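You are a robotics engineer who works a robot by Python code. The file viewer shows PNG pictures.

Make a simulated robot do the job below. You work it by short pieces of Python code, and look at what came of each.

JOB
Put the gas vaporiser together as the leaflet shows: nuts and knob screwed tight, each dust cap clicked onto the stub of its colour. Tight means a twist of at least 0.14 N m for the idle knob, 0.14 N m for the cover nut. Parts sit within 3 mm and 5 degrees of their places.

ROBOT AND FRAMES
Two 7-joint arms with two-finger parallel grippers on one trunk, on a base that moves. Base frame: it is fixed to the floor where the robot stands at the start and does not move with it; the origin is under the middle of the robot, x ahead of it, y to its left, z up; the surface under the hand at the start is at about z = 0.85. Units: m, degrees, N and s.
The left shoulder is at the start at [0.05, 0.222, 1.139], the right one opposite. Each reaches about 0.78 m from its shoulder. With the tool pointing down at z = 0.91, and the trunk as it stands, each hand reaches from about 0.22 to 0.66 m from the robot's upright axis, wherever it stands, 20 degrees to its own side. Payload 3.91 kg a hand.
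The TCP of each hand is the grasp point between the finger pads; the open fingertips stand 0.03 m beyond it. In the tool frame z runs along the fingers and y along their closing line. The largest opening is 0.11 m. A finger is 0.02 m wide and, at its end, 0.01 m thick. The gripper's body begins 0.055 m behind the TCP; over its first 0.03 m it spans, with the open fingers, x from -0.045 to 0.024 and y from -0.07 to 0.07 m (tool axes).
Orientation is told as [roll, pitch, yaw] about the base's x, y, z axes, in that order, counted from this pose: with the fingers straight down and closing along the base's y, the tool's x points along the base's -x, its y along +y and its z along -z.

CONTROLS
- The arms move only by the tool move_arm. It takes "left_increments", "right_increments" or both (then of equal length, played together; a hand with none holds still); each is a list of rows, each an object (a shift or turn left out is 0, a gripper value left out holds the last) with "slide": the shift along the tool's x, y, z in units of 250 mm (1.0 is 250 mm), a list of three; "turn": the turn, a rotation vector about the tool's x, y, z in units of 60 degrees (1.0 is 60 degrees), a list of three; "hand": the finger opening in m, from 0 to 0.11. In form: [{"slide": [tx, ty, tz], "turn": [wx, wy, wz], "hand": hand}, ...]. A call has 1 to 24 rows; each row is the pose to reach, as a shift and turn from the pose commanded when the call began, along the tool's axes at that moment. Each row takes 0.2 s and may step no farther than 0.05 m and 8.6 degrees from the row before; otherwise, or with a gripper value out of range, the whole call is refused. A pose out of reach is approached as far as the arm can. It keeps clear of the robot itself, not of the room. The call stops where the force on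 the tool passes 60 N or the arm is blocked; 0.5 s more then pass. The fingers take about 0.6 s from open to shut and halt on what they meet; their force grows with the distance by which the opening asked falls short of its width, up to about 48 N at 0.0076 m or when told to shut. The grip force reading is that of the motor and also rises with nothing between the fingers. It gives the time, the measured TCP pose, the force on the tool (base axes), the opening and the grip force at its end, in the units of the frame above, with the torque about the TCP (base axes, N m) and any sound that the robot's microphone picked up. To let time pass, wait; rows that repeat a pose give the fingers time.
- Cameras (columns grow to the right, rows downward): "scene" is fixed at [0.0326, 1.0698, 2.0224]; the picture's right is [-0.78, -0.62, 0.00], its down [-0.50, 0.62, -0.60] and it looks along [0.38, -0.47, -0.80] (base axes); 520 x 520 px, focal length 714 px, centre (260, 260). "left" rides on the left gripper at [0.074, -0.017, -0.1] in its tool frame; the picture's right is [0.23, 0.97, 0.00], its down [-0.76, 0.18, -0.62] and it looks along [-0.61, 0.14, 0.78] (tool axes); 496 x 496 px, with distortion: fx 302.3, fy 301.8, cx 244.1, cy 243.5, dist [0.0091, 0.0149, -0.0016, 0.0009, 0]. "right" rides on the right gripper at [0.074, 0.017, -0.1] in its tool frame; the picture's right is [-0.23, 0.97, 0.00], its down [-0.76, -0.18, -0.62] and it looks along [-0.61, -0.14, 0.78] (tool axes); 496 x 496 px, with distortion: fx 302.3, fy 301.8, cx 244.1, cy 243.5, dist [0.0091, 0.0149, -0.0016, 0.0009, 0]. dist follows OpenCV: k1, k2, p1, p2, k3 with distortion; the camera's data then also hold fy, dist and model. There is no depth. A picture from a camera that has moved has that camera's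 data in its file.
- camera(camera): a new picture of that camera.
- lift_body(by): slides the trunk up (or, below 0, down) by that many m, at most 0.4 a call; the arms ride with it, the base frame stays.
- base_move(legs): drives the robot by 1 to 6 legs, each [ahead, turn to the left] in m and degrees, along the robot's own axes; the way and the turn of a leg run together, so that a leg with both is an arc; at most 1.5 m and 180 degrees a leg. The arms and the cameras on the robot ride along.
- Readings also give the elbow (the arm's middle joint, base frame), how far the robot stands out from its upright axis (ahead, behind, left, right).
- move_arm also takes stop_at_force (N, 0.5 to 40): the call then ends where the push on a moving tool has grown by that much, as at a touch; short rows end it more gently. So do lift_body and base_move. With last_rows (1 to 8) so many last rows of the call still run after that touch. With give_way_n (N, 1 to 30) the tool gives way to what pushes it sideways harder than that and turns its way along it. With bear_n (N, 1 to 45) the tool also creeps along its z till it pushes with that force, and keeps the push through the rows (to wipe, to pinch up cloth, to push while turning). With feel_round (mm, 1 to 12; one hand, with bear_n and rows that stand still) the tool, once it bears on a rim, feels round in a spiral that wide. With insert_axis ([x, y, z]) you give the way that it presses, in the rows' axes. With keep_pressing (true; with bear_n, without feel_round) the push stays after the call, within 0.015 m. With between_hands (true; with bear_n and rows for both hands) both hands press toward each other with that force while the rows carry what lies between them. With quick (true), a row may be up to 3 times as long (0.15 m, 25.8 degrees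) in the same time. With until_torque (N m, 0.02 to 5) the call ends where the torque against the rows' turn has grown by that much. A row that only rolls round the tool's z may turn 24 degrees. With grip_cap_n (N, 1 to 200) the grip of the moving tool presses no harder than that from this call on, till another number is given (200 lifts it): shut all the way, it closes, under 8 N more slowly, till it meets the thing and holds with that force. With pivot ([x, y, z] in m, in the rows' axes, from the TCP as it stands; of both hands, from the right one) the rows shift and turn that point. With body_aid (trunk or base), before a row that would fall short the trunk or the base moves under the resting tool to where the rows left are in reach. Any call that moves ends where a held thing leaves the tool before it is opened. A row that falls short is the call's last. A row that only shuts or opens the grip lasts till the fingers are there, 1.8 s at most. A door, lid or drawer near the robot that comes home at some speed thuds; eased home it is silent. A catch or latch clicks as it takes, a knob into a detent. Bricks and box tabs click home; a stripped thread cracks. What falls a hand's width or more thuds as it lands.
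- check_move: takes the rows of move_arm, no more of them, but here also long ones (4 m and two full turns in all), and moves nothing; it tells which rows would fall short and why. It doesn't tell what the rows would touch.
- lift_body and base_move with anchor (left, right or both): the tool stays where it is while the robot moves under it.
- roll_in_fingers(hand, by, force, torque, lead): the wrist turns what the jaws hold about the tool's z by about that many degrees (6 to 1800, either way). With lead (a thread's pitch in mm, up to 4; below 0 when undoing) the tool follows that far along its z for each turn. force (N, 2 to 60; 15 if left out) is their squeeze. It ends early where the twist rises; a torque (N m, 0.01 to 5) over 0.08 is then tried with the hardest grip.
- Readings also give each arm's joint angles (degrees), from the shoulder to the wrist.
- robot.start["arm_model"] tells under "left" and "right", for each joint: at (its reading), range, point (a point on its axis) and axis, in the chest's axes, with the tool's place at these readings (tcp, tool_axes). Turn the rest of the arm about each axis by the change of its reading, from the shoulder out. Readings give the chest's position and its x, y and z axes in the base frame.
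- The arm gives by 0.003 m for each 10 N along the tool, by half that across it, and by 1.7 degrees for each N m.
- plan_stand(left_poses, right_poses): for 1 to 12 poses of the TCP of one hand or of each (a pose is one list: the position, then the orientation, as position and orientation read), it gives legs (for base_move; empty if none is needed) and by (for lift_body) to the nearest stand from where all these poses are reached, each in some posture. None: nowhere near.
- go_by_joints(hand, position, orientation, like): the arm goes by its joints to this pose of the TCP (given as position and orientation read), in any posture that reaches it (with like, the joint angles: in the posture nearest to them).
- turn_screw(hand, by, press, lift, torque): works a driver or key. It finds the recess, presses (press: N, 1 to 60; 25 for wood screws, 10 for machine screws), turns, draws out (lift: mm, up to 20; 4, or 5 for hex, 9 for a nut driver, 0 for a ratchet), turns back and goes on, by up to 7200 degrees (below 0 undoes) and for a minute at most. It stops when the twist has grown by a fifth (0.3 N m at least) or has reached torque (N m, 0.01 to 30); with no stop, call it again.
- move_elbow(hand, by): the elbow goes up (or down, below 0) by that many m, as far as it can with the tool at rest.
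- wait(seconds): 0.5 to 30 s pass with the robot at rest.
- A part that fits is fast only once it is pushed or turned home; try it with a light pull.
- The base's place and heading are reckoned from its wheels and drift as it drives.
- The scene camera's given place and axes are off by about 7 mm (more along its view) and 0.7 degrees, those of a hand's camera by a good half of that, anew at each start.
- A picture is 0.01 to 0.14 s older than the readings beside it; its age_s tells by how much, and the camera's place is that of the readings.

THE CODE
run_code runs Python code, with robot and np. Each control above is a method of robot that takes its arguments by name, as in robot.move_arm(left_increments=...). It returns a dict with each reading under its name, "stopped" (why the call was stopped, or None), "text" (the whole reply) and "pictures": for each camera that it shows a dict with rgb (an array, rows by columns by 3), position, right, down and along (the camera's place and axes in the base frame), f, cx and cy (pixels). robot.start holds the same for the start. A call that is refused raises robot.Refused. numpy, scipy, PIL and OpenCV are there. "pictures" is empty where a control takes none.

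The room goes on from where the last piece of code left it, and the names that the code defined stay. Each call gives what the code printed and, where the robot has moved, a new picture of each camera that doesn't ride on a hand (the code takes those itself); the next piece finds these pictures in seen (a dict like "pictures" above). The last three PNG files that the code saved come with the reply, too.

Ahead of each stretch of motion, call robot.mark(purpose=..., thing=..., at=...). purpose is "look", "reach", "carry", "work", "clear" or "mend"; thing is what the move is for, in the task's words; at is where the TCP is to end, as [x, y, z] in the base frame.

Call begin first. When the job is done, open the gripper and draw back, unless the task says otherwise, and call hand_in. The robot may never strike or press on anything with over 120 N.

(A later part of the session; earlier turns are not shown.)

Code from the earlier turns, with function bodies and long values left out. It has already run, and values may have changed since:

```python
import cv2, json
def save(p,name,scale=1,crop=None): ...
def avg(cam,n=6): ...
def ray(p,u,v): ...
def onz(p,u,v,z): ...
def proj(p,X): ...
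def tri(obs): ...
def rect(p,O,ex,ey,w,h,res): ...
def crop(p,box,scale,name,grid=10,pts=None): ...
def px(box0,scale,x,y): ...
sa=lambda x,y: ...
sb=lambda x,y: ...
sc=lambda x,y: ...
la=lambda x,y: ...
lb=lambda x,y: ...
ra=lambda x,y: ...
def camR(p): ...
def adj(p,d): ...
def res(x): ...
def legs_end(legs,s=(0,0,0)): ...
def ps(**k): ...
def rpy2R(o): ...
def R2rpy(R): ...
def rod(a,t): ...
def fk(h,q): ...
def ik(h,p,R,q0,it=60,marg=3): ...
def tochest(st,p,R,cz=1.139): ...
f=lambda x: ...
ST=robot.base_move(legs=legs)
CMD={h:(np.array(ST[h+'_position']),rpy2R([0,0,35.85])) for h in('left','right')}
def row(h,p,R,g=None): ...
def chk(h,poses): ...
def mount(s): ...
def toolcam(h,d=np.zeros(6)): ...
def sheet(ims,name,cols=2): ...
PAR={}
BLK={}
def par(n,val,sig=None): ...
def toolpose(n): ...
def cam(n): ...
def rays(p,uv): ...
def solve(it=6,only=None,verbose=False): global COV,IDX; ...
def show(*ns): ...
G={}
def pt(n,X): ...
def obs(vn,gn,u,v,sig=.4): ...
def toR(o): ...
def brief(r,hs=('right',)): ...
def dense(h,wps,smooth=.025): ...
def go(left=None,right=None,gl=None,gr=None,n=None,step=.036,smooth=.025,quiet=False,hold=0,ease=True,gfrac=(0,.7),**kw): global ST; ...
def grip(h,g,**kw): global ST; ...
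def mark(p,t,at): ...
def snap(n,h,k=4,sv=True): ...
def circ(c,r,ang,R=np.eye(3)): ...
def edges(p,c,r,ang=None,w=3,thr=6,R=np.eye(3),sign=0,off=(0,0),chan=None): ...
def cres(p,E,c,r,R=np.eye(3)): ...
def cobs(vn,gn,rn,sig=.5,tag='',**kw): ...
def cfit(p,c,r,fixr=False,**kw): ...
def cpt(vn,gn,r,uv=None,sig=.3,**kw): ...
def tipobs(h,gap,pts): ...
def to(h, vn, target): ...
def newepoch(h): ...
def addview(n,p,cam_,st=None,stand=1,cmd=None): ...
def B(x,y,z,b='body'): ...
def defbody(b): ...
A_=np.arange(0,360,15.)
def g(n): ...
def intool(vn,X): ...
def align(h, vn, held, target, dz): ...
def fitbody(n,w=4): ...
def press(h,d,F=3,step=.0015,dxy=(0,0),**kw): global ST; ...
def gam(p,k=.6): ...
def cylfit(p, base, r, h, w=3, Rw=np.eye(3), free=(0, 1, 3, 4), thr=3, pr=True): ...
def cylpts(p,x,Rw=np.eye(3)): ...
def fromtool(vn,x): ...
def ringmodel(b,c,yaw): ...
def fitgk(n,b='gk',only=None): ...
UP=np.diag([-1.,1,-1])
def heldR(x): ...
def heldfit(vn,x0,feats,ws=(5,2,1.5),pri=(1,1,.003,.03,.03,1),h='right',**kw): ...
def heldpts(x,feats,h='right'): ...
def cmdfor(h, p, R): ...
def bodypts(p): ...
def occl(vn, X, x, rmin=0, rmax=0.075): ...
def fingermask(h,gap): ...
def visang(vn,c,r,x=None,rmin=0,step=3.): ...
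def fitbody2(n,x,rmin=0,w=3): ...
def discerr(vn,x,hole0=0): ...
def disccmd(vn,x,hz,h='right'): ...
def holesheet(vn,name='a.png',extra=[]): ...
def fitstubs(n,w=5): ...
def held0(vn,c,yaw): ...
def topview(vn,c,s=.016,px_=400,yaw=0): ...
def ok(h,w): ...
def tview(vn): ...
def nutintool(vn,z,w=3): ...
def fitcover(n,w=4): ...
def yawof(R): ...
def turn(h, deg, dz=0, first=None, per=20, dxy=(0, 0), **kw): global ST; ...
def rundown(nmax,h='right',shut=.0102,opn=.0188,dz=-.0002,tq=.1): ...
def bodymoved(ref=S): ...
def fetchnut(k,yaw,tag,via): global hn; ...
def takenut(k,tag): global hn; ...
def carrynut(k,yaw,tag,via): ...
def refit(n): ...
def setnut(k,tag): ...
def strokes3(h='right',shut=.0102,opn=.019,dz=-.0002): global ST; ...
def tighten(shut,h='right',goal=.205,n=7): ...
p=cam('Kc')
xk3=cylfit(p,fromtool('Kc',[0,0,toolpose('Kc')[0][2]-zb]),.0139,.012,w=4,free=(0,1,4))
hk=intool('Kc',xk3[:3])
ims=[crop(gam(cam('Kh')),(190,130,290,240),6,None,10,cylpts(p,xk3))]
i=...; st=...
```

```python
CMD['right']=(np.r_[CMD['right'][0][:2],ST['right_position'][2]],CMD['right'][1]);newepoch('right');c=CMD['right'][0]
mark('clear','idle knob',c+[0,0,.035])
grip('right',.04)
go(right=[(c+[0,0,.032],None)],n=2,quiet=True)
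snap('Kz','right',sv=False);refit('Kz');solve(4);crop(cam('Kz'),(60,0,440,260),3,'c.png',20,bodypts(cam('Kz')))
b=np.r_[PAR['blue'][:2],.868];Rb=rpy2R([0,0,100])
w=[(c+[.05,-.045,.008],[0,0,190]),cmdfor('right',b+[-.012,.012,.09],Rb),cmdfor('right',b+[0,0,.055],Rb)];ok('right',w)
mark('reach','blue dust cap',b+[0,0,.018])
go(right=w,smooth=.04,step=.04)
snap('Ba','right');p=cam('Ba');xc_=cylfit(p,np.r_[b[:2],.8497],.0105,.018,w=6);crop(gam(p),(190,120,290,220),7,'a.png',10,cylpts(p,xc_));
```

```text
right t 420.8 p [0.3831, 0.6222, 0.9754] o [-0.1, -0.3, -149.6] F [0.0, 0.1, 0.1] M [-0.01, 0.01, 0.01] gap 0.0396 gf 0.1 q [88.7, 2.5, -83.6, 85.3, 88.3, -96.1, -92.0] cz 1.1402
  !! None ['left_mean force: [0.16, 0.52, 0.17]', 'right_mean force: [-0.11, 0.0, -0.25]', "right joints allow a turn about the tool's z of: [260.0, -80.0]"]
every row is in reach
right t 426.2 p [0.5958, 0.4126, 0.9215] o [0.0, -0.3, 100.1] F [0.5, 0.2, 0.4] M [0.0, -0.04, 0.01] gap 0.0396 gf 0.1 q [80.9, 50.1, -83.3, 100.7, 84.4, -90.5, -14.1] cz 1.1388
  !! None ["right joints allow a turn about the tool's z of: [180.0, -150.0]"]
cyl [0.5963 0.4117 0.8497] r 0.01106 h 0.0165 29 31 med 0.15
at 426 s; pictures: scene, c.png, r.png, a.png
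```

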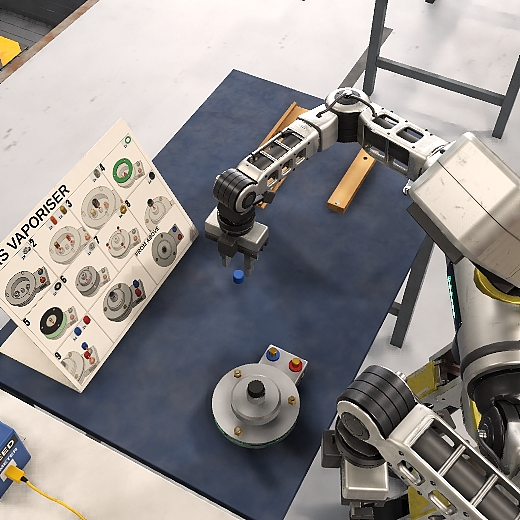

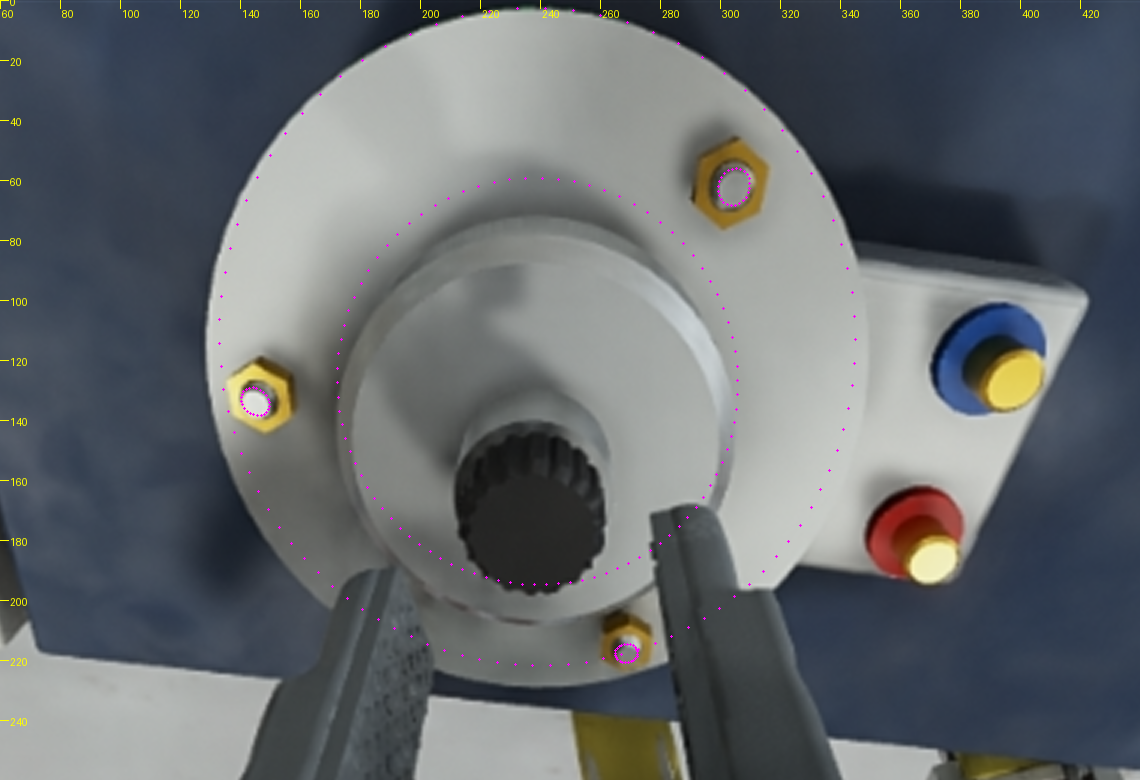

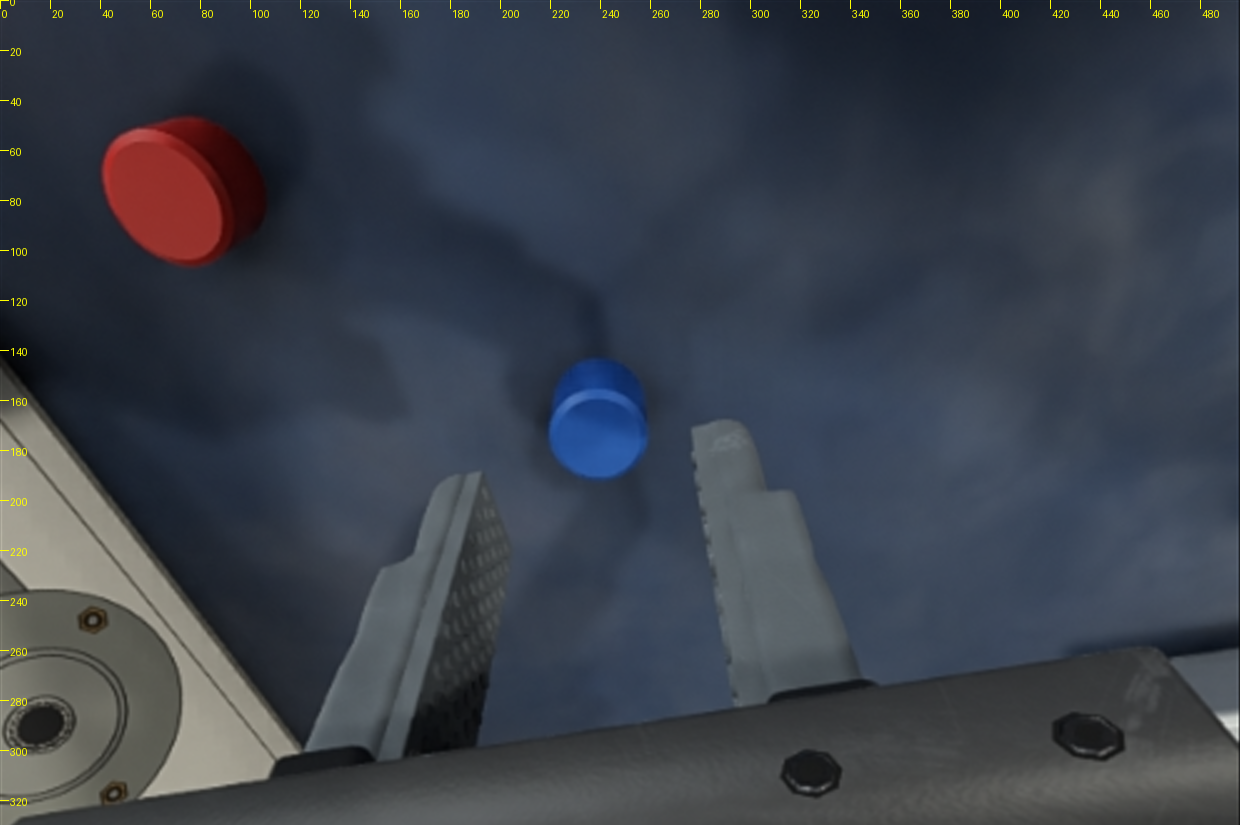

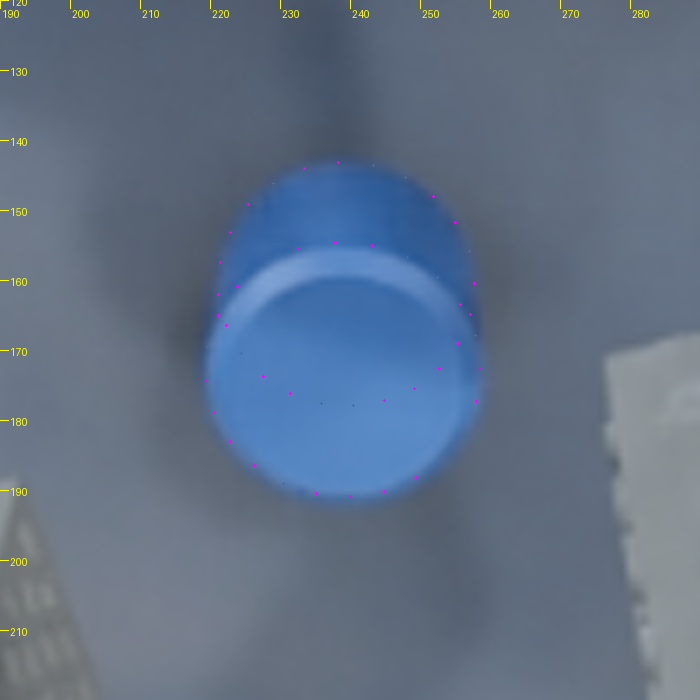

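```python
def capobs(n,k,x): obs(n,k,*proj(cam(n),x[:3]+[0,0,x[4]])[0],.3)
fitstubs('Kz',2);capobs('Ba','blue',xc_)
xr_=cylfit(p,onz(p,67,78,.8662)-[0,0,.0165],.011,.0165,w=4);capobs('Ba','red',xr_);solve(4);show('blue','red')
def takecap(k,tag,x):
    go(right=[(align('right',tag+'a',np.array([0,0,.0355]),x[:3],0),None)],gr=.034,n=4)
    snap(tag+'b','right',sv=False);p=cam(tag+'b');x2=cylfit(p,x[:3],.011,.0165,w=6);capobs(tag+'b',k,x2);solve(4);show(k)
    d=intool(tag+'b',PAR[k]-[0,0,.0165]);print(d);crop(gam(p),(190,150,290,240),6,'b.png',10,cylpts(p,x2))
    assert abs(d[0])<.002 and abs(d[1])<.003 and abs(d[2]-.0355)<.002
    grip('right',.014)
    snap(tag+'c','right',sv=False);tv=tview(tag+'c');x3=cylfit(tv,[d[0],0,d[2]],.011,.0165,w=4,Rw=UP,free=(0,1,4));crop(gam(tv),(190,150,290,240),6,'b.png',10,cylpts(tv,x3,UP))
    assert .018<ST['right_finger_gap']<.0225
    return x3
def carrycap(k,stub,tag,x3,name):
    hc_=x3[:3];s=g(stub);end=s-Rb@hc_;c=CMD['right'][0]
    w=[(c+[-.012,.006,.06],None),cmdfor('right',end+[.015,-.008,.048],Rb),cmdfor('right',end+[0,0,.02],Rb)];ok('right',w)
    mark('carry',name,end-[0,0,.014])
    go(right=w,smooth=.03)
    snap(tag+'d','right');refit(tag+'d');p=cam(tag+'d');tv=tview(tag+'d')
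    crop(gam(p),(100,130,380,250),4.5,'a.png',10,np.vstack([cylpts(tv,x3,UP),proj(p,np.vstack([circ(g('rstub'),.007,A_),circ(g('bstub'),.007,A_),circ(g('rstub')-[0,0,.014],.007,A_),circ(g('bstub')-[0,0,.014],.007,A_)]))]))
    print(intool(tag+'d',s)-hc_)
xb3=takecap('blue','B',xc_);carrycap('blue','bstub','B',xb3,'blue dust cap')
```

```text
cfit [0.3786 0.5127 0.8965] r 0.00598 n 46 med 0.11
cfit [0.4244 0.5201 0.8965] r 0.00638 n 44 med 0.29
cyl [0.6724 0.3617 0.8497] r 0.01101 h 0.0177 29 30 med 0.09
blue [0.5969 0.4118 0.8668] +- [0.0005 0.0004 0.0007]
red [0.6738 0.3621 0.8663] +- [0.0008 0.0004 0.0011]
right t 427.2 p [0.5971, 0.4129, 0.8866] o [0.1, -0.3, 100.1] F [0.1, 0.7, 0.3] M [0.0, -0.05, -0.01] gap 0.0334 gf 0.1 q [78.3, 49.9, -86.3, 99.7, 81.8, -85.8, -14.5] cz 1.1401
  !! None ["right joints allow a turn about the tool's z of: [190.0, -150.0]"]
cyl [0.5968 0.4118 0.8497] r 0.01101 h 0.0170 29 23 med 0.11
blue [0.5968 0.4118 0.8668] +- [0.0004 0.0004 0.0007]
[0.0004 0.0002 0.0357]
right t 427.9 p [0.5971, 0.413, 0.8866] o [0.1, -0.3, 100.1] F [0.0, 0.3, 0.0] M [0.02, 0.02, 0.0] gap 0.0207 gf 37.6 q [78.3, 49.9, -86.3, 99.7, 81.8, -85.8, -14.5] cz 1.1401
  !! None ['left_mean force: [0.29, -0.03, 0.08]', 'right_mean force: [-0.19, 0.13, 0.2]', "right joints allow a turn about the tool's z of: [190.0, -150.0]"]
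cyl [0.0004 0.0002 0.0357] r 0.01100 h 0.0173 24 28 med 0.28
every row is in reach
right t 430.4 p [0.4218, 0.5232, 0.952] o [0.2, 0.2, 100.1] F [0.3, 0.7, -0.2] M [0.0, 0.0, 0.0] gap 0.0207 gf 37.9 q [85.1, 23.3, -84.3, 108.2, 87.1, -95.0, 20.3] cz 1.1414
  !! None ["right joints allow a turn about the tool's z of: [150.0, -190.0]"]
[ 0.0011 -0.0015  0.0199]
at 430 s; pictures: scene, b.png, r.png, a.png
```

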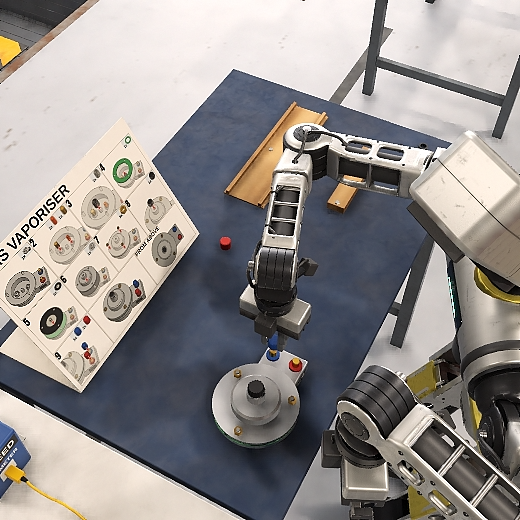

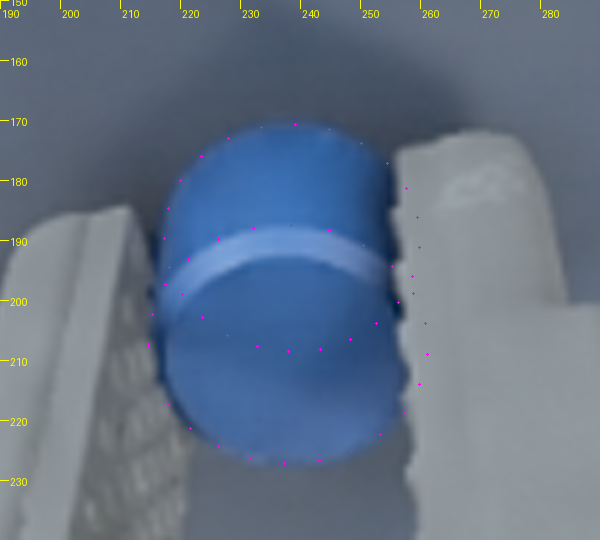

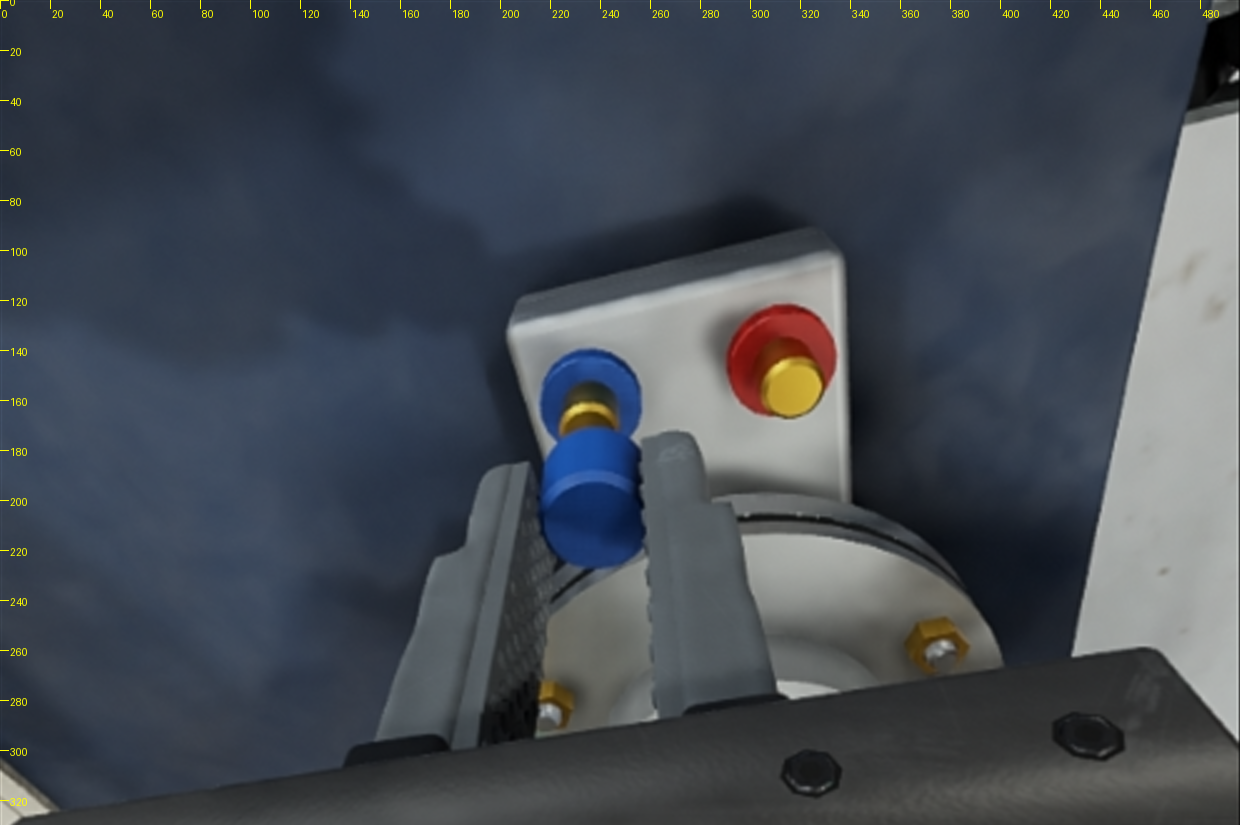

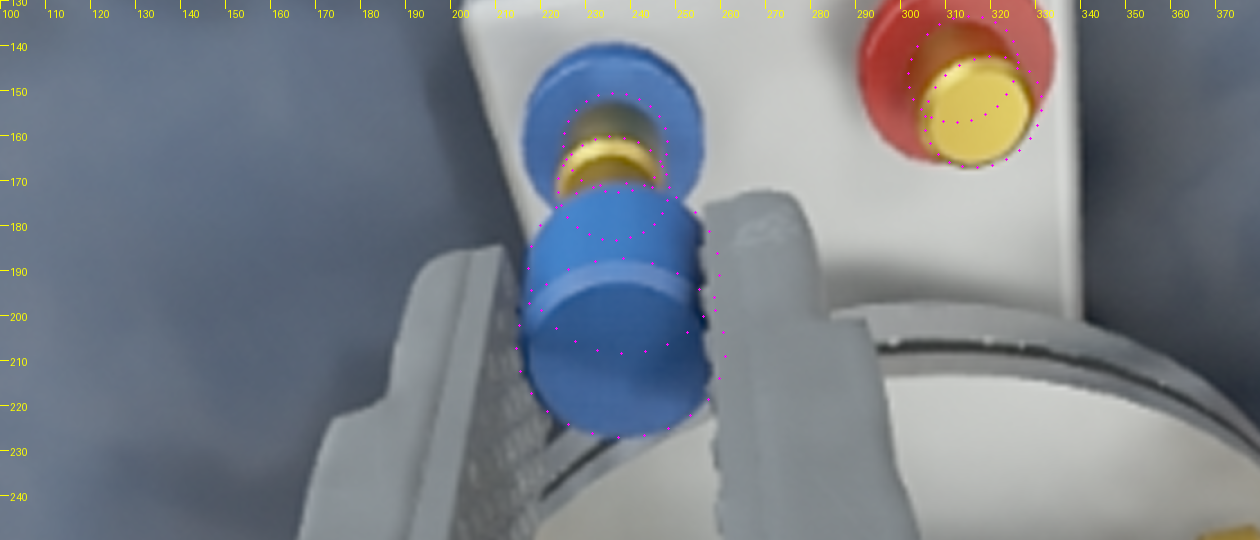

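```python
par('col',[-.0125],.003);par('rcol',.0125,.002)
for k in('r','b'): G[k+'col']=(['body','stub','col'],lambda k=k:g(k+'stub')+[0,0,PAR['col'][0]])
def fitcol(n,skip=None,w=3):
    for ww in(w,1.5):
        for k,ch in(('r',[0,1,0]),('b',[1,0,0])):
            p=cam(n);a=visang(n,g(k+'col'),PAR['rcol'][0],step=6.);uv=proj(p,circ(g(k+'col'),PAR['rcol'][0],a))
            if len(a)<4: continue
            d=(p['position']-g(k+'col'))[:2];keep=np.cos(np.radians(a)-np.arctan2(d[1],d[0]))>-.15
            if skip: keep&=cv2.pointPolygonTest is not None and np.array([cv2.pointPolygonTest(skip[0],tuple(map(float,q)),True)<-2.5 for q in uv])
            if keep.sum()>4: cobs(n,k+'col','rcol',ang=a[keep],w=ww,chan=ch,sign=1,sig=.8,thr=8)
        solve(4,only=['v_'+n,'col','rcol'] if not skip else ['v_'+n])
for n in('R54','R55','R42','R39','Kz'): fitcol(n)
solve(4);show('col','rcol','stub')
def caphull(n,x3): return [cv2.convexHull(cylpts(tview(n),x3,UP).astype(np.float32))]
fitcol('Bd',caphull('Bd',xb3));solve(4);print(intool('Bd',g('bstub'))-xb3[:3])
def setcap(stub,tag,x3):
    s=g(stub);t=align('right',tag+'d',x3[:3],s,.003);t[:2]=CMD['right'][0][:2]+.8*(t-CMD['right'][0])[:2]
    go(right=[(t,None)],n=3,quiet=True)
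    n=tag+'e';snap(n,'right',sv=False);refit(n);fitcol(n,caphull(n,x3));d=align('right',n,x3[:3],s,0)-CMD['right'][0];print(d)
    press('right',-d[2]+.014,F=4,dxy=d[:2]*.7,step=.0012)
    n=tag+'f';snap(n,'right',sv=False);refit(n);fitcol(n,caphull(n,x3));print('stub top from cap mouth',intool(n,s)-x3[:3])
    sheet([crop(gam(cam(tag+n)),(195,140,285,240),6,None,10,np.vstack([cylpts(tview(tag+n),x3,UP),proj(cam(tag+n),circ(g(stub[0]+'col'),PAR['rcol'][0],A_))])) for n in'ef'],'a.png')
setcap('bstub','B',xb3)
```

```text
col [-0.0188] +- [0.0002]
rcol [0.0125] +- [0.]
stub [0.1071 0.023  0.0055] +- [0.0001 0.     0.0002]
[ 0.0008 -0.002   0.0201]
[-0.0006 -0.0008 -0.0034]
right t 434.8 p [0.4241, 0.5231, 0.9219] o [0.2, 0.2, 100.1] F [0.2, -0.3, 0.0] M [0.02, 0.02, -0.03] gap 0.0207 gf 37.8 q [81.9, 23.7, -86.7, 107.7, 83.1, -92.3, 19.4] cz 1.1414
  !! stopped in row 15 (right hand): the force on the tool changed by as much as was asked; the commanded pose now lies on the row's line, as far along as the tool got ["right joints allow a turn about the tool's z of: [160.0, -190.0]", "stopped in row 15 (right hand): the force on the tool changed by as much as was asked; the commanded pose now lies on the row's line, as far along as the tool got"]
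stub top from cap mouth [-0.0003  0.0004 -0.0108]
at 435 s; pictures: scene, a.png
```

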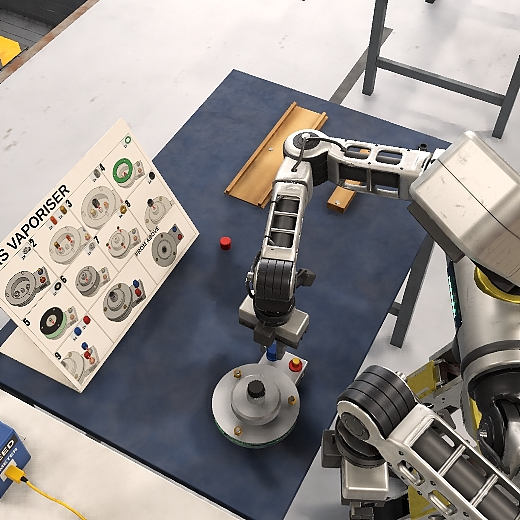

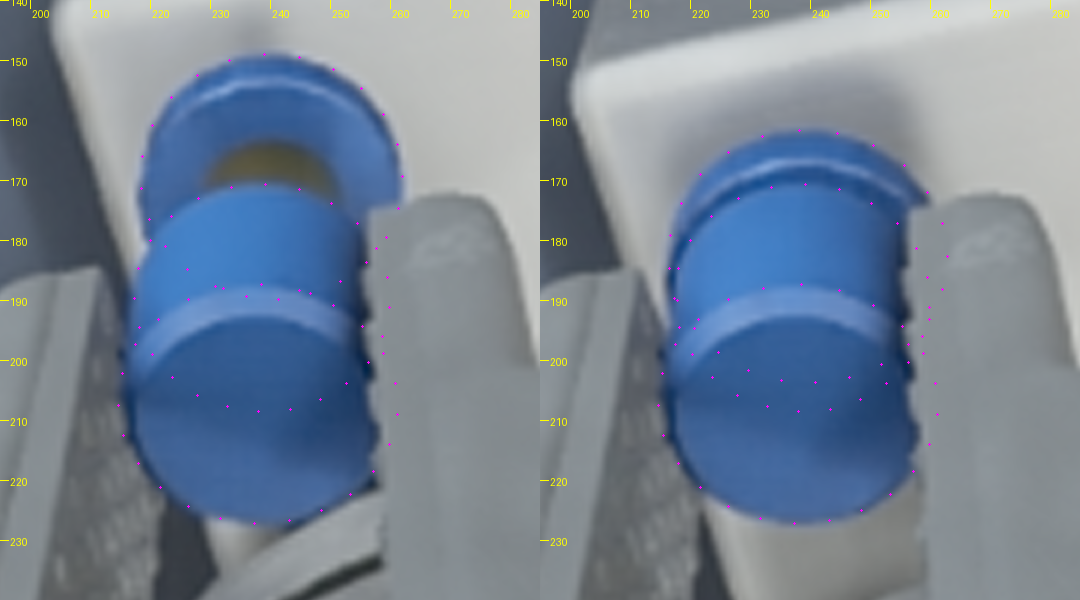

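```python
mark('work','blue dust cap',CMD['right'][0]-[0,0,.004])
press('right',.012,F=20,step=.001)
n='Bg';snap(n,'right',sv=False);refit(n);fitcol(n,caphull(n,xb3));print('stub top from cap mouth',intool(n,g('bstub'))-xb3[:3])
crop(gam(cam(n)),(195,140,285,240),6,'a.png',10,cylpts(tview(n),xb3,UP));
```

```text
right t 437.8 p [0.4241, 0.521, 0.9193] o [0.2, -0.1, 100.1] F [-2.7, -1.2, 2.5] M [0.03, 0.02, -0.02] gap 0.0207 gf 37.9 q [81.6, 23.8, -86.6, 107.8, 82.9, -92.2, 19.3] cz 1.1412
  !! stopped in row 12 (right hand): the force on the tool changed by as much as was asked; the commanded pose now lies on the row's line, as far along as the tool got ["right joints allow a turn about the tool's z of: [160.0, -190.0]", 'heard: snap', "stopped in row 12 (right hand): the force on the tool changed by as much as was asked; the commanded pose now lies on the row's line, as far along as the tool got"]
stub top from cap mouth [-0.0001 -0.     -0.0125]
at 438 s; pictures: scene, a.png
```

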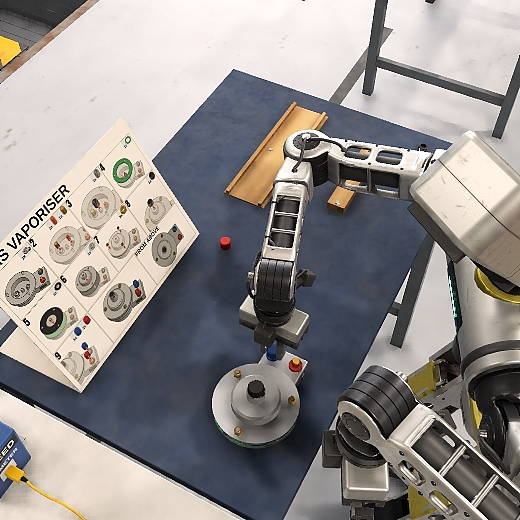

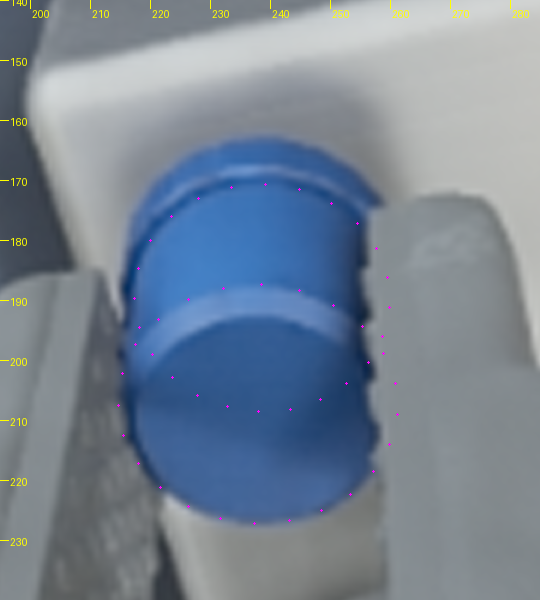

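```python
def pulltest(stub,tag,x3,up=.0018):
    go(right=[(CMD['right'][0]+[0,0,up],None)],n=2,hold=3)
    n=tag+'h';snap(n,'right',sv=False);refit(n);fitcol(n,caphull(n,x3));print('stub top from cap mouth',intool(n,g(stub))-x3[:3])
    crop(gam(cam(n)),(195,140,285,240),6,'a.png',10,cylpts(tview(n),x3,UP))
pulltest('bstub','B',xb3)
```

```text
right t 438.9 p [0.4242, 0.521, 0.9193] o [0.3, -0.1, 100.2] F [-3.5, 0.9, -2.9] M [0.1, 0.03, 0.03] gap 0.0207 gf 38.4 q [81.5, 23.8, -86.6, 107.8, 82.9, -92.1, 19.3] cz 1.1414
  !! None ['left_mean force: [-0.04, -0.08, 0.38]', 'right_mean force: [-3.24, 0.18, -2.39]', "right joints allow a turn about the tool's z of: [160.0, -190.0]"]
stub top from cap mouth [-0.0003 -0.     -0.0123]
at 439 s; pictures: scene, a.png
```

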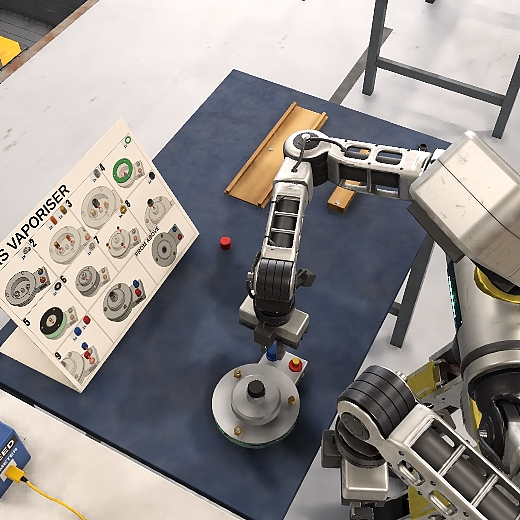

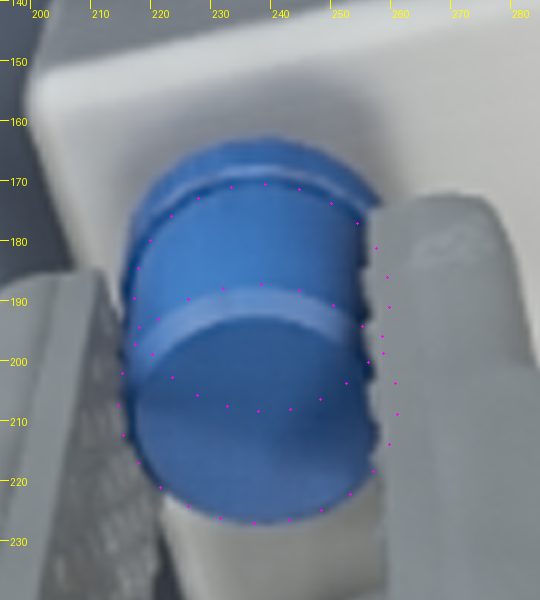

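```python
a1=onz(cam('Ba'),0,146,.85);a2=onz(cam('Ba'),128,264,.85);e_=(a2-a1)/np.linalg.norm(a2-a1);b=np.r_[PAR['red'][:2],.868]
dist=abs(np.cross(e_,b-a1)[2]);print(a1,a2,dist);assert dist>.055
c=CMD['right'][0]
mark('clear','blue dust cap',c+[0,0,.04])
grip('right',.032)
go(right=[(c+[0,0,.036],None)],n=2,quiet=True)
snap('Bz','right',sv=False);refit('Bz');cpt('Bz','rstub',.007,w=3);solve(4);crop(cam('Bz'),(150,80,400,260),3,'c.png',20)
w=[(c+[.04,-.025,.045],None),cmdfor('right',b+[-.015,.01,.085],Rb),cmdfor('right',b+[0,0,.055],Rb)];ok('right',w)
mark('reach','red dust cap',b+[0,0,.018])
go(right=w,smooth=.04,gr=.038)
snap('Ca','right');p=cam('Ca');xc_=cylfit(p,np.r_[b[:2],.8497],.011,.0165,w=6);crop(gam(p),(190,120,290,220),7,'a.png',10,cylpts(p,xc_));
```

```text
[0.7356 0.3972 0.85  ] [0.6888 0.493  0.85  ] 0.07120692221718243
right t 439.5 p [0.4264, 0.5212, 0.9204] o [0.2, 0.3, 100.1] F [0.2, -0.5, -0.2] M [-0.01, -0.01, 0.03] gap 0.0317 gf 0.1 q [81.8, 23.6, -86.6, 107.5, 83.0, -92.6, 19.2] cz 1.1414
  !! None ['left_mean force: [0.48, -0.03, 0.04]', 'right_mean force: [-1.49, -0.11, -0.92]', "right joints allow a turn about the tool's z of: [160.0, -190.0]"]
cfit [0.3791 0.5136 0.8965] r 0.00707 n 36 med 0.08
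every row is in reach
right t 443.0 p [0.675, 0.3629, 0.9234] o [0.0, 0.0, 100.2] F [-0.1, 0.8, 0.2] M [0.03, 0.01, 0.0] gap 0.0374 gf 0.1 q [80.9, 54.9, -81.8, 88.2, 84.7, -90.5, -31.5] cz 1.1392
  !! None ["right joints allow a turn about the tool's z of: [200.0, -140.0]"]
cyl [0.6722 0.3622 0.8497] r 0.01115 h 0.0161 29 31 med 0.11
at 443 s; pictures: scene, c.png, r.png, a.png
```

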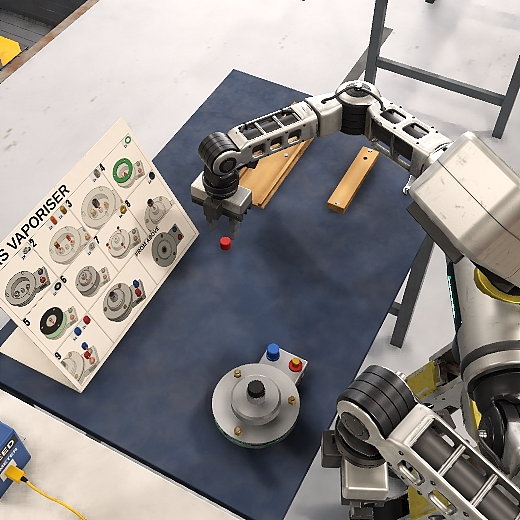

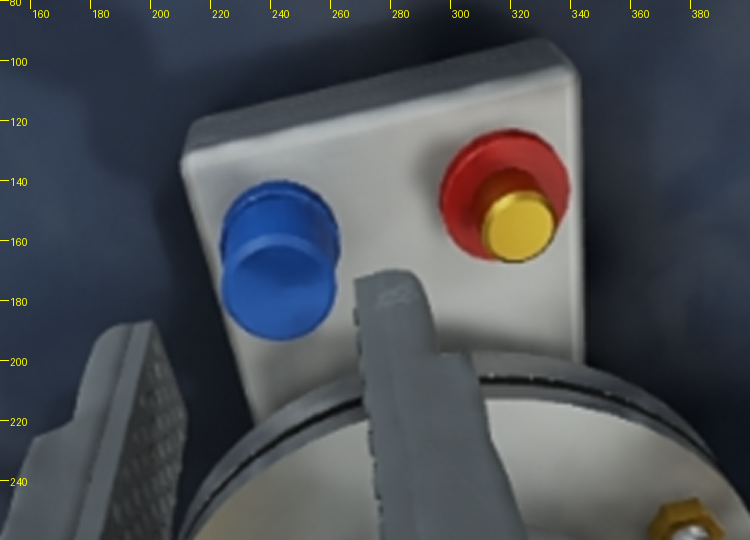

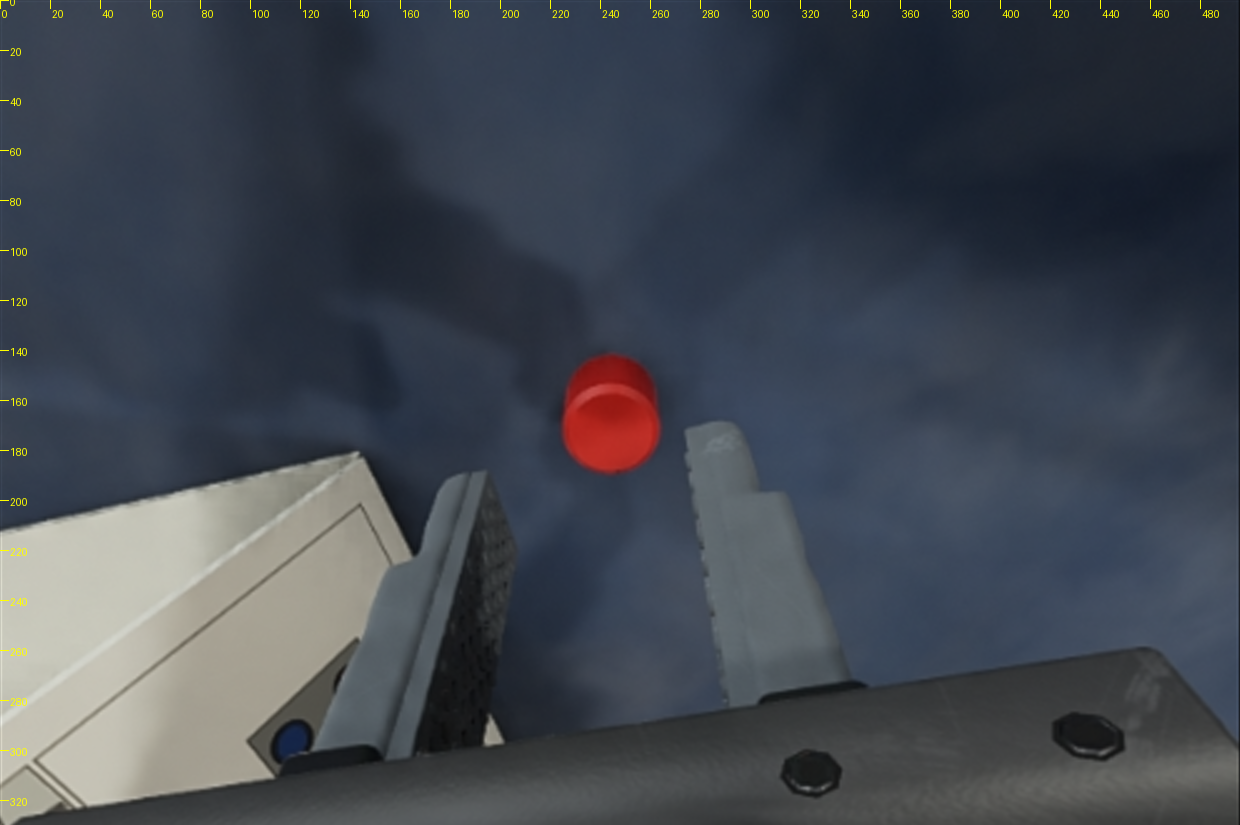

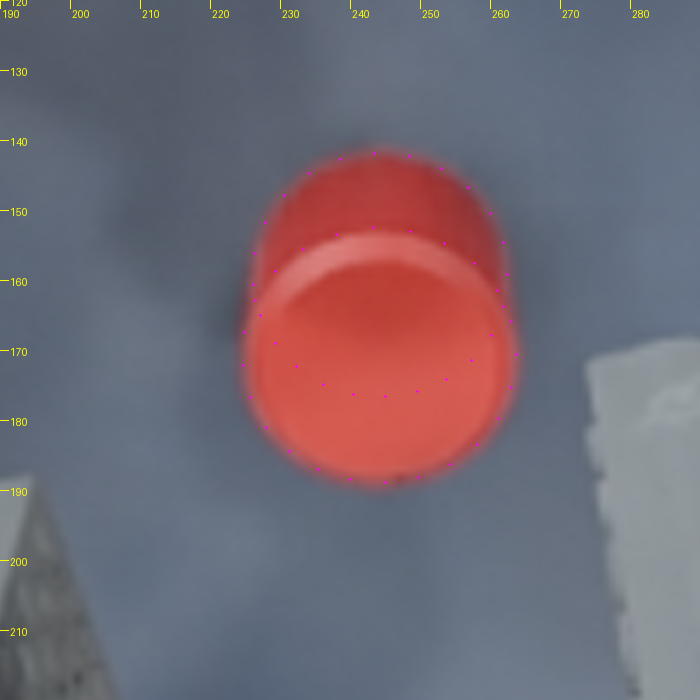

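```python
capobs('Ca','red',xc_);BLK[('caps','z')]=(['red','blue'],lambda:np.array([PAR['red'][2]-PAR['blue'][2]])/.0002,5);solve(4)
xc_=cylfit(cam('Ca'),xc_[:3],.011,.0165,w=3)
xr3=takecap('red','C',xc_);carrycap('red','rstub','C',xr3,'red dust cap')
fitcol('Cd',caphull('Cd',xr3));solve(4);d=intool('Cd',g('rstub'))-xr3[:3];print(d)
x=cylfit(tview('Cd'),xr3[:3],.011,xr3[4],w=3,Rw=UP,free=(0,1,4));assert np.abs(x[:2]-xr3[:2]).max()<.0007 and np.abs(d[:2]).max()<.004
setcap('rstub','C',xr3)
```

```text
cyl [0.6724 0.3627 0.8497] r 0.01117 h 0.0161 29 31 med 0.11
right t 444.2 p [0.6728, 0.3629, 0.8852] o [-0.1, 0.1, 100.2] F [0.2, -0.8, 0.2] M [0.0, 0.02, -0.02] gap 0.0335 gf 0.1 q [77.4, 54.8, -84.2, 88.2, 82.7, -85.2, -31.2] cz 1.1409
  !! None ["right joints allow a turn about the tool's z of: [200.0, -140.0]"]
cyl [0.673  0.362  0.8497] r 0.01103 h 0.0174 29 28 med 0.11
red [0.6725 0.3621 0.8673] +- [0.0003 0.0003 0.0005]
[ 0.0002 -0.0006  0.0349]
right t 444.9 p [0.6728, 0.3627, 0.8851] o [-0.1, 0.1, 100.2] F [0.0, -0.2, -0.5] M [0.03, -0.01, 0.02] gap 0.0206 gf 42.7 q [77.3, 54.9, -84.1, 88.2, 82.7, -85.2, -31.1] cz 1.1409
  !! None ['left_mean force: [0.05, 0.12, 0.13]', 'right_mean force: [0.03, 0.06, 0.09]', "right joints allow a turn about the tool's z of: [200.0, -140.0]"]
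cyl [0.0002 0.0003 0.0349] r 0.01100 h 0.0173 24 27 med 0.11
every row is in reach
right t 447.8 p [0.3796, 0.5147, 0.9524] o [-0.2, -0.2, 99.5] F [-0.4, 0.2, -0.5] M [0.01, -0.02, 0.01] gap 0.0206 gf 42.9 q [85.2, 20.4, -84.5, 114.5, 87.2, -95.1, 30.0] cz 1.1393
  !! None ["right joints allow a turn about the tool's z of: [140.0, -200.0]"]
[0.0004 0.0002 0.0206]
[0.0003 0.0003 0.0208]
cyl [0.0001 0.0003 0.0349] r 0.01100 h 0.0170 24 24 med 0.21
[-0.0005 -0.0009 -0.0026]
right t 452.1 p [0.3791, 0.5143, 0.9212] o [-0.2, -0.2, 99.5] F [0.3, -0.1, 1.1] M [0.0, 0.01, 0.0] gap 0.0206 gf 43.2 q [81.9, 20.6, -87.5, 114.4, 82.8, -92.7, 29.6] cz 1.1393
  !! stopped in row 14 (right hand): the force on the tool changed by as much as was asked; the commanded pose now lies on the row's line, as far along as the tool got ["right joints allow a turn about the tool's z of: [150.0, -200.0]", "stopped in row 14 (right hand): the force on the tool changed by as much as was asked; the commanded pose now lies on the row's line, as far along as the tool got"]
few Cf cf
stub top from cap mouth [-0.0004 -0.0006 -0.0103]
at 452 s; pictures: scene, b.png, r.png, a.png
```

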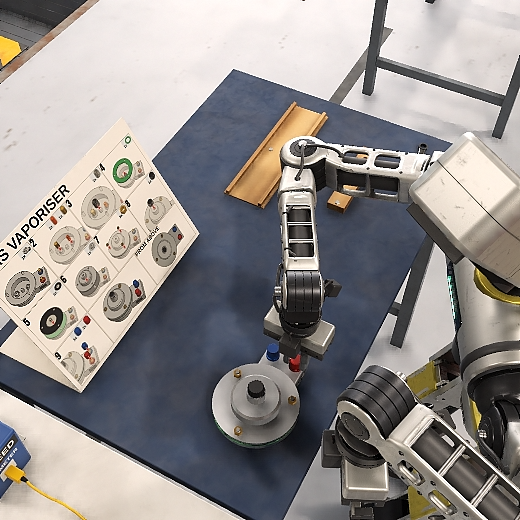

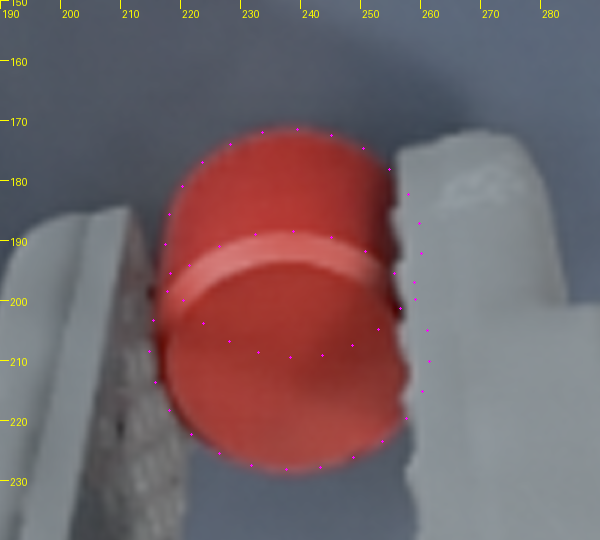

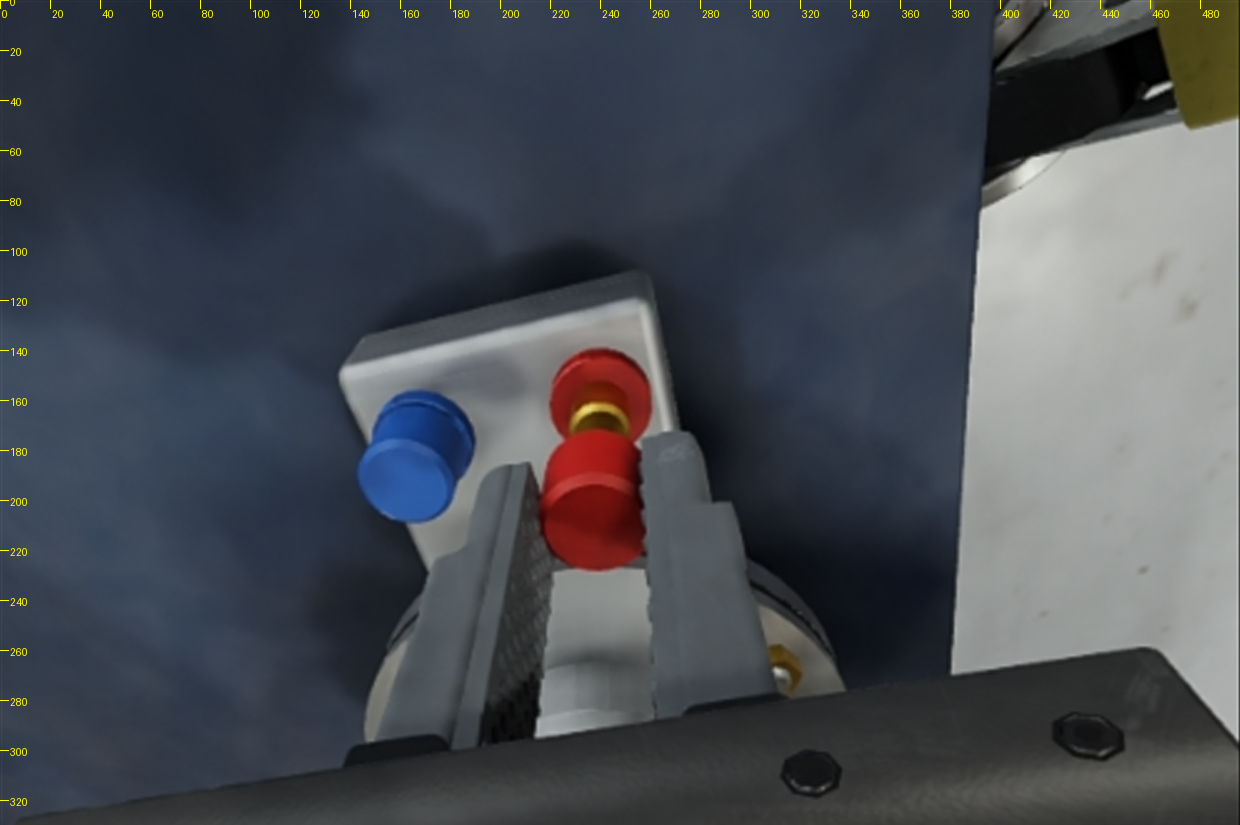

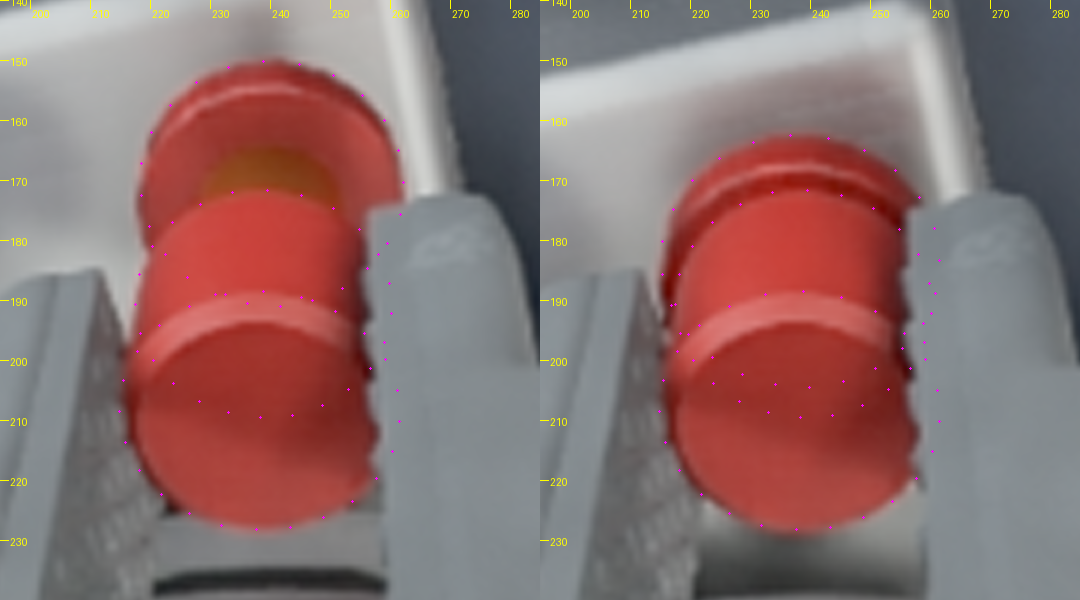

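```python
mark('work','red dust cap',CMD['right'][0]-[0,0,.003])
press('right',.013,F=20,step=.001,dxy=(.0004,.0002))
heard='snap' in ST['text'] or 'click' in ST['text'];Fz=ST['right_wrist_force'][2]
n='Cg';snap(n,'right',sv=False);fitcol(n,caphull(n,xr3));print('stub top from cap mouth',intool(n,g('rstub'))-xr3[:3])
if heard: pulltest('rstub','C',xr3,up=(max(Fz,0)+3)*.00033)
```

```text
right t 455.0 p [0.3791, 0.5144, 0.9206] o [-0.1, -0.1, 99.5] F [-2.1, -2.2, -0.4] M [-0.07, 0.02, -0.01] gap 0.0206 gf 42.5 q [81.7, 20.7, -87.4, 114.2, 82.7, -92.7, 29.4] cz 1.1391
  !! stopped in row 12 (right hand): the force on the tool changed by as much as was asked; the commanded pose now lies on the row's line, as far along as the tool got ["right joints allow a turn about the tool's z of: [150.0, -200.0]", 'heard: snap', "stopped in row 12 (right hand): the force on the tool changed by as much as was asked; the commanded pose now lies on the row's line, as far along as the tool got"]
stub top from cap mouth [-0.0008 -0.0004 -0.0111]
right t 456.0 p [0.3791, 0.5143, 0.9206] o [-0.2, -0.1, 99.5] F [0.4, 0.1, -1.0] M [-0.01, 0.0, -0.02] gap 0.0206 gf 42.8 q [81.7, 20.7, -87.5, 114.3, 82.6, -92.7, 29.5] cz 1.1393
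  !! None ['left_mean force: [0.19, 0.51, 0.27]', 'right_mean force: [-0.61, -0.1, -0.38]', "right joints allow a turn about the tool's z of: [150.0, -200.0]"]
few Ch cf
stub top from cap mouth [-0.0009 -0.0005 -0.011 ]
at 456 s; pictures: scene, a.png
```

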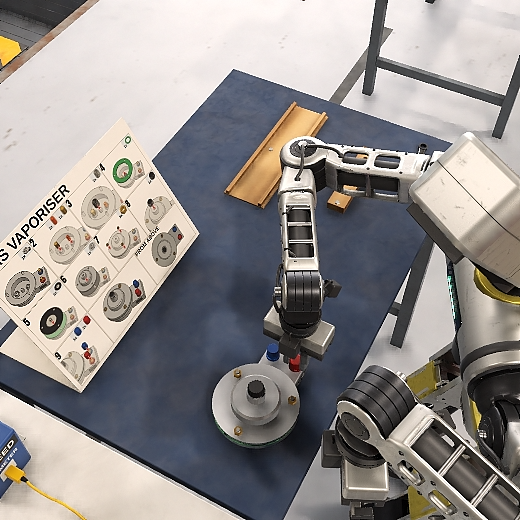

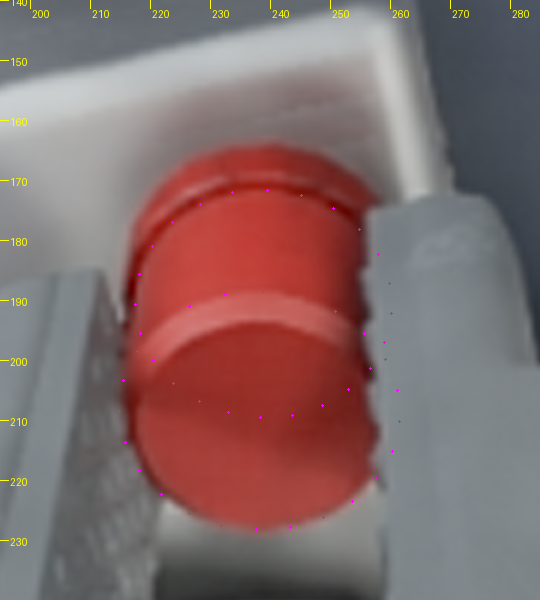

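```python
pulltest('rstub','C2',xr3,up=.0013)
F=ST['right_mean force'][2];print(F)
if F<-1.5:
    c=CMD['right'][0];Re=rpy2R([0,0,70]);e=np.array([.36,.52,1.08])
    mark('clear','red dust cap',e)
    grip('right',.032)
    w=[(c+[0,0,.06],None),(e,Re)];ok('right',w)
    go(right=w,gr=.08,gfrac=(.3,.9))
    snap('End','right');S2=avg('scene',3);crop(S2,(190,325,330,465),6,'b.png',0);bodymoved()
```

```text
right t 457.1 p [0.3791, 0.5144, 0.9206] o [-0.2, -0.1, 99.5] F [-0.8, 1.1, -6.9] M [-0.04, -0.03, 0.0] gap 0.0206 gf 42.3 q [81.7, 20.7, -87.4, 114.4, 82.6, -92.7, 29.5] cz 1.1393
  !! None ['left_mean force: [0.03, -0.17, 0.17]', 'right_mean force: [-0.66, 0.82, -6.29]', "right joints allow a turn about the tool's z of: [140.0, -200.0]"]
few C2h cf
stub top from cap mouth [-0.0009 -0.0005 -0.011 ]
-6.29
right t 458.1 p [0.3791, 0.5146, 0.9208] o [-0.2, -0.2, 99.5] F [-0.1, 1.1, 0.6] M [-0.03, 0.01, 0.03] gap 0.0315 gf 0.1 q [81.7, 20.6, -87.4, 114.3, 82.6, -92.8, 29.5] cz 1.1393
  !! None ['left_mean force: [-0.16, -0.36, -0.02]', 'right_mean force: [0.04, 0.05, -0.49]', "right joints allow a turn about the tool's z of: [150.0, -200.0]"]
every row is in reach
right t 460.4 p [0.364, 0.5205, 1.0791] o [0.3, -0.2, 70.0] F [-0.6, 0.7, 0.0] M [0.03, 0.01, 0.01] gap 0.0797 gf 0.0 q [105.3, 16.9, -79.7, 108.2, 108.9, -98.7, 60.0] cz 1.1384
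  !! None ["right joints allow a turn about the tool's z of: [150.0, -230.0]"]
body shift px [(-0.4, 0.0, 0.74), (-0.2, 0.0, 0.8), (-1.6, -3.2, 0.92)]
at 460 s; pictures: scene, a.png, r.png, b.png
```

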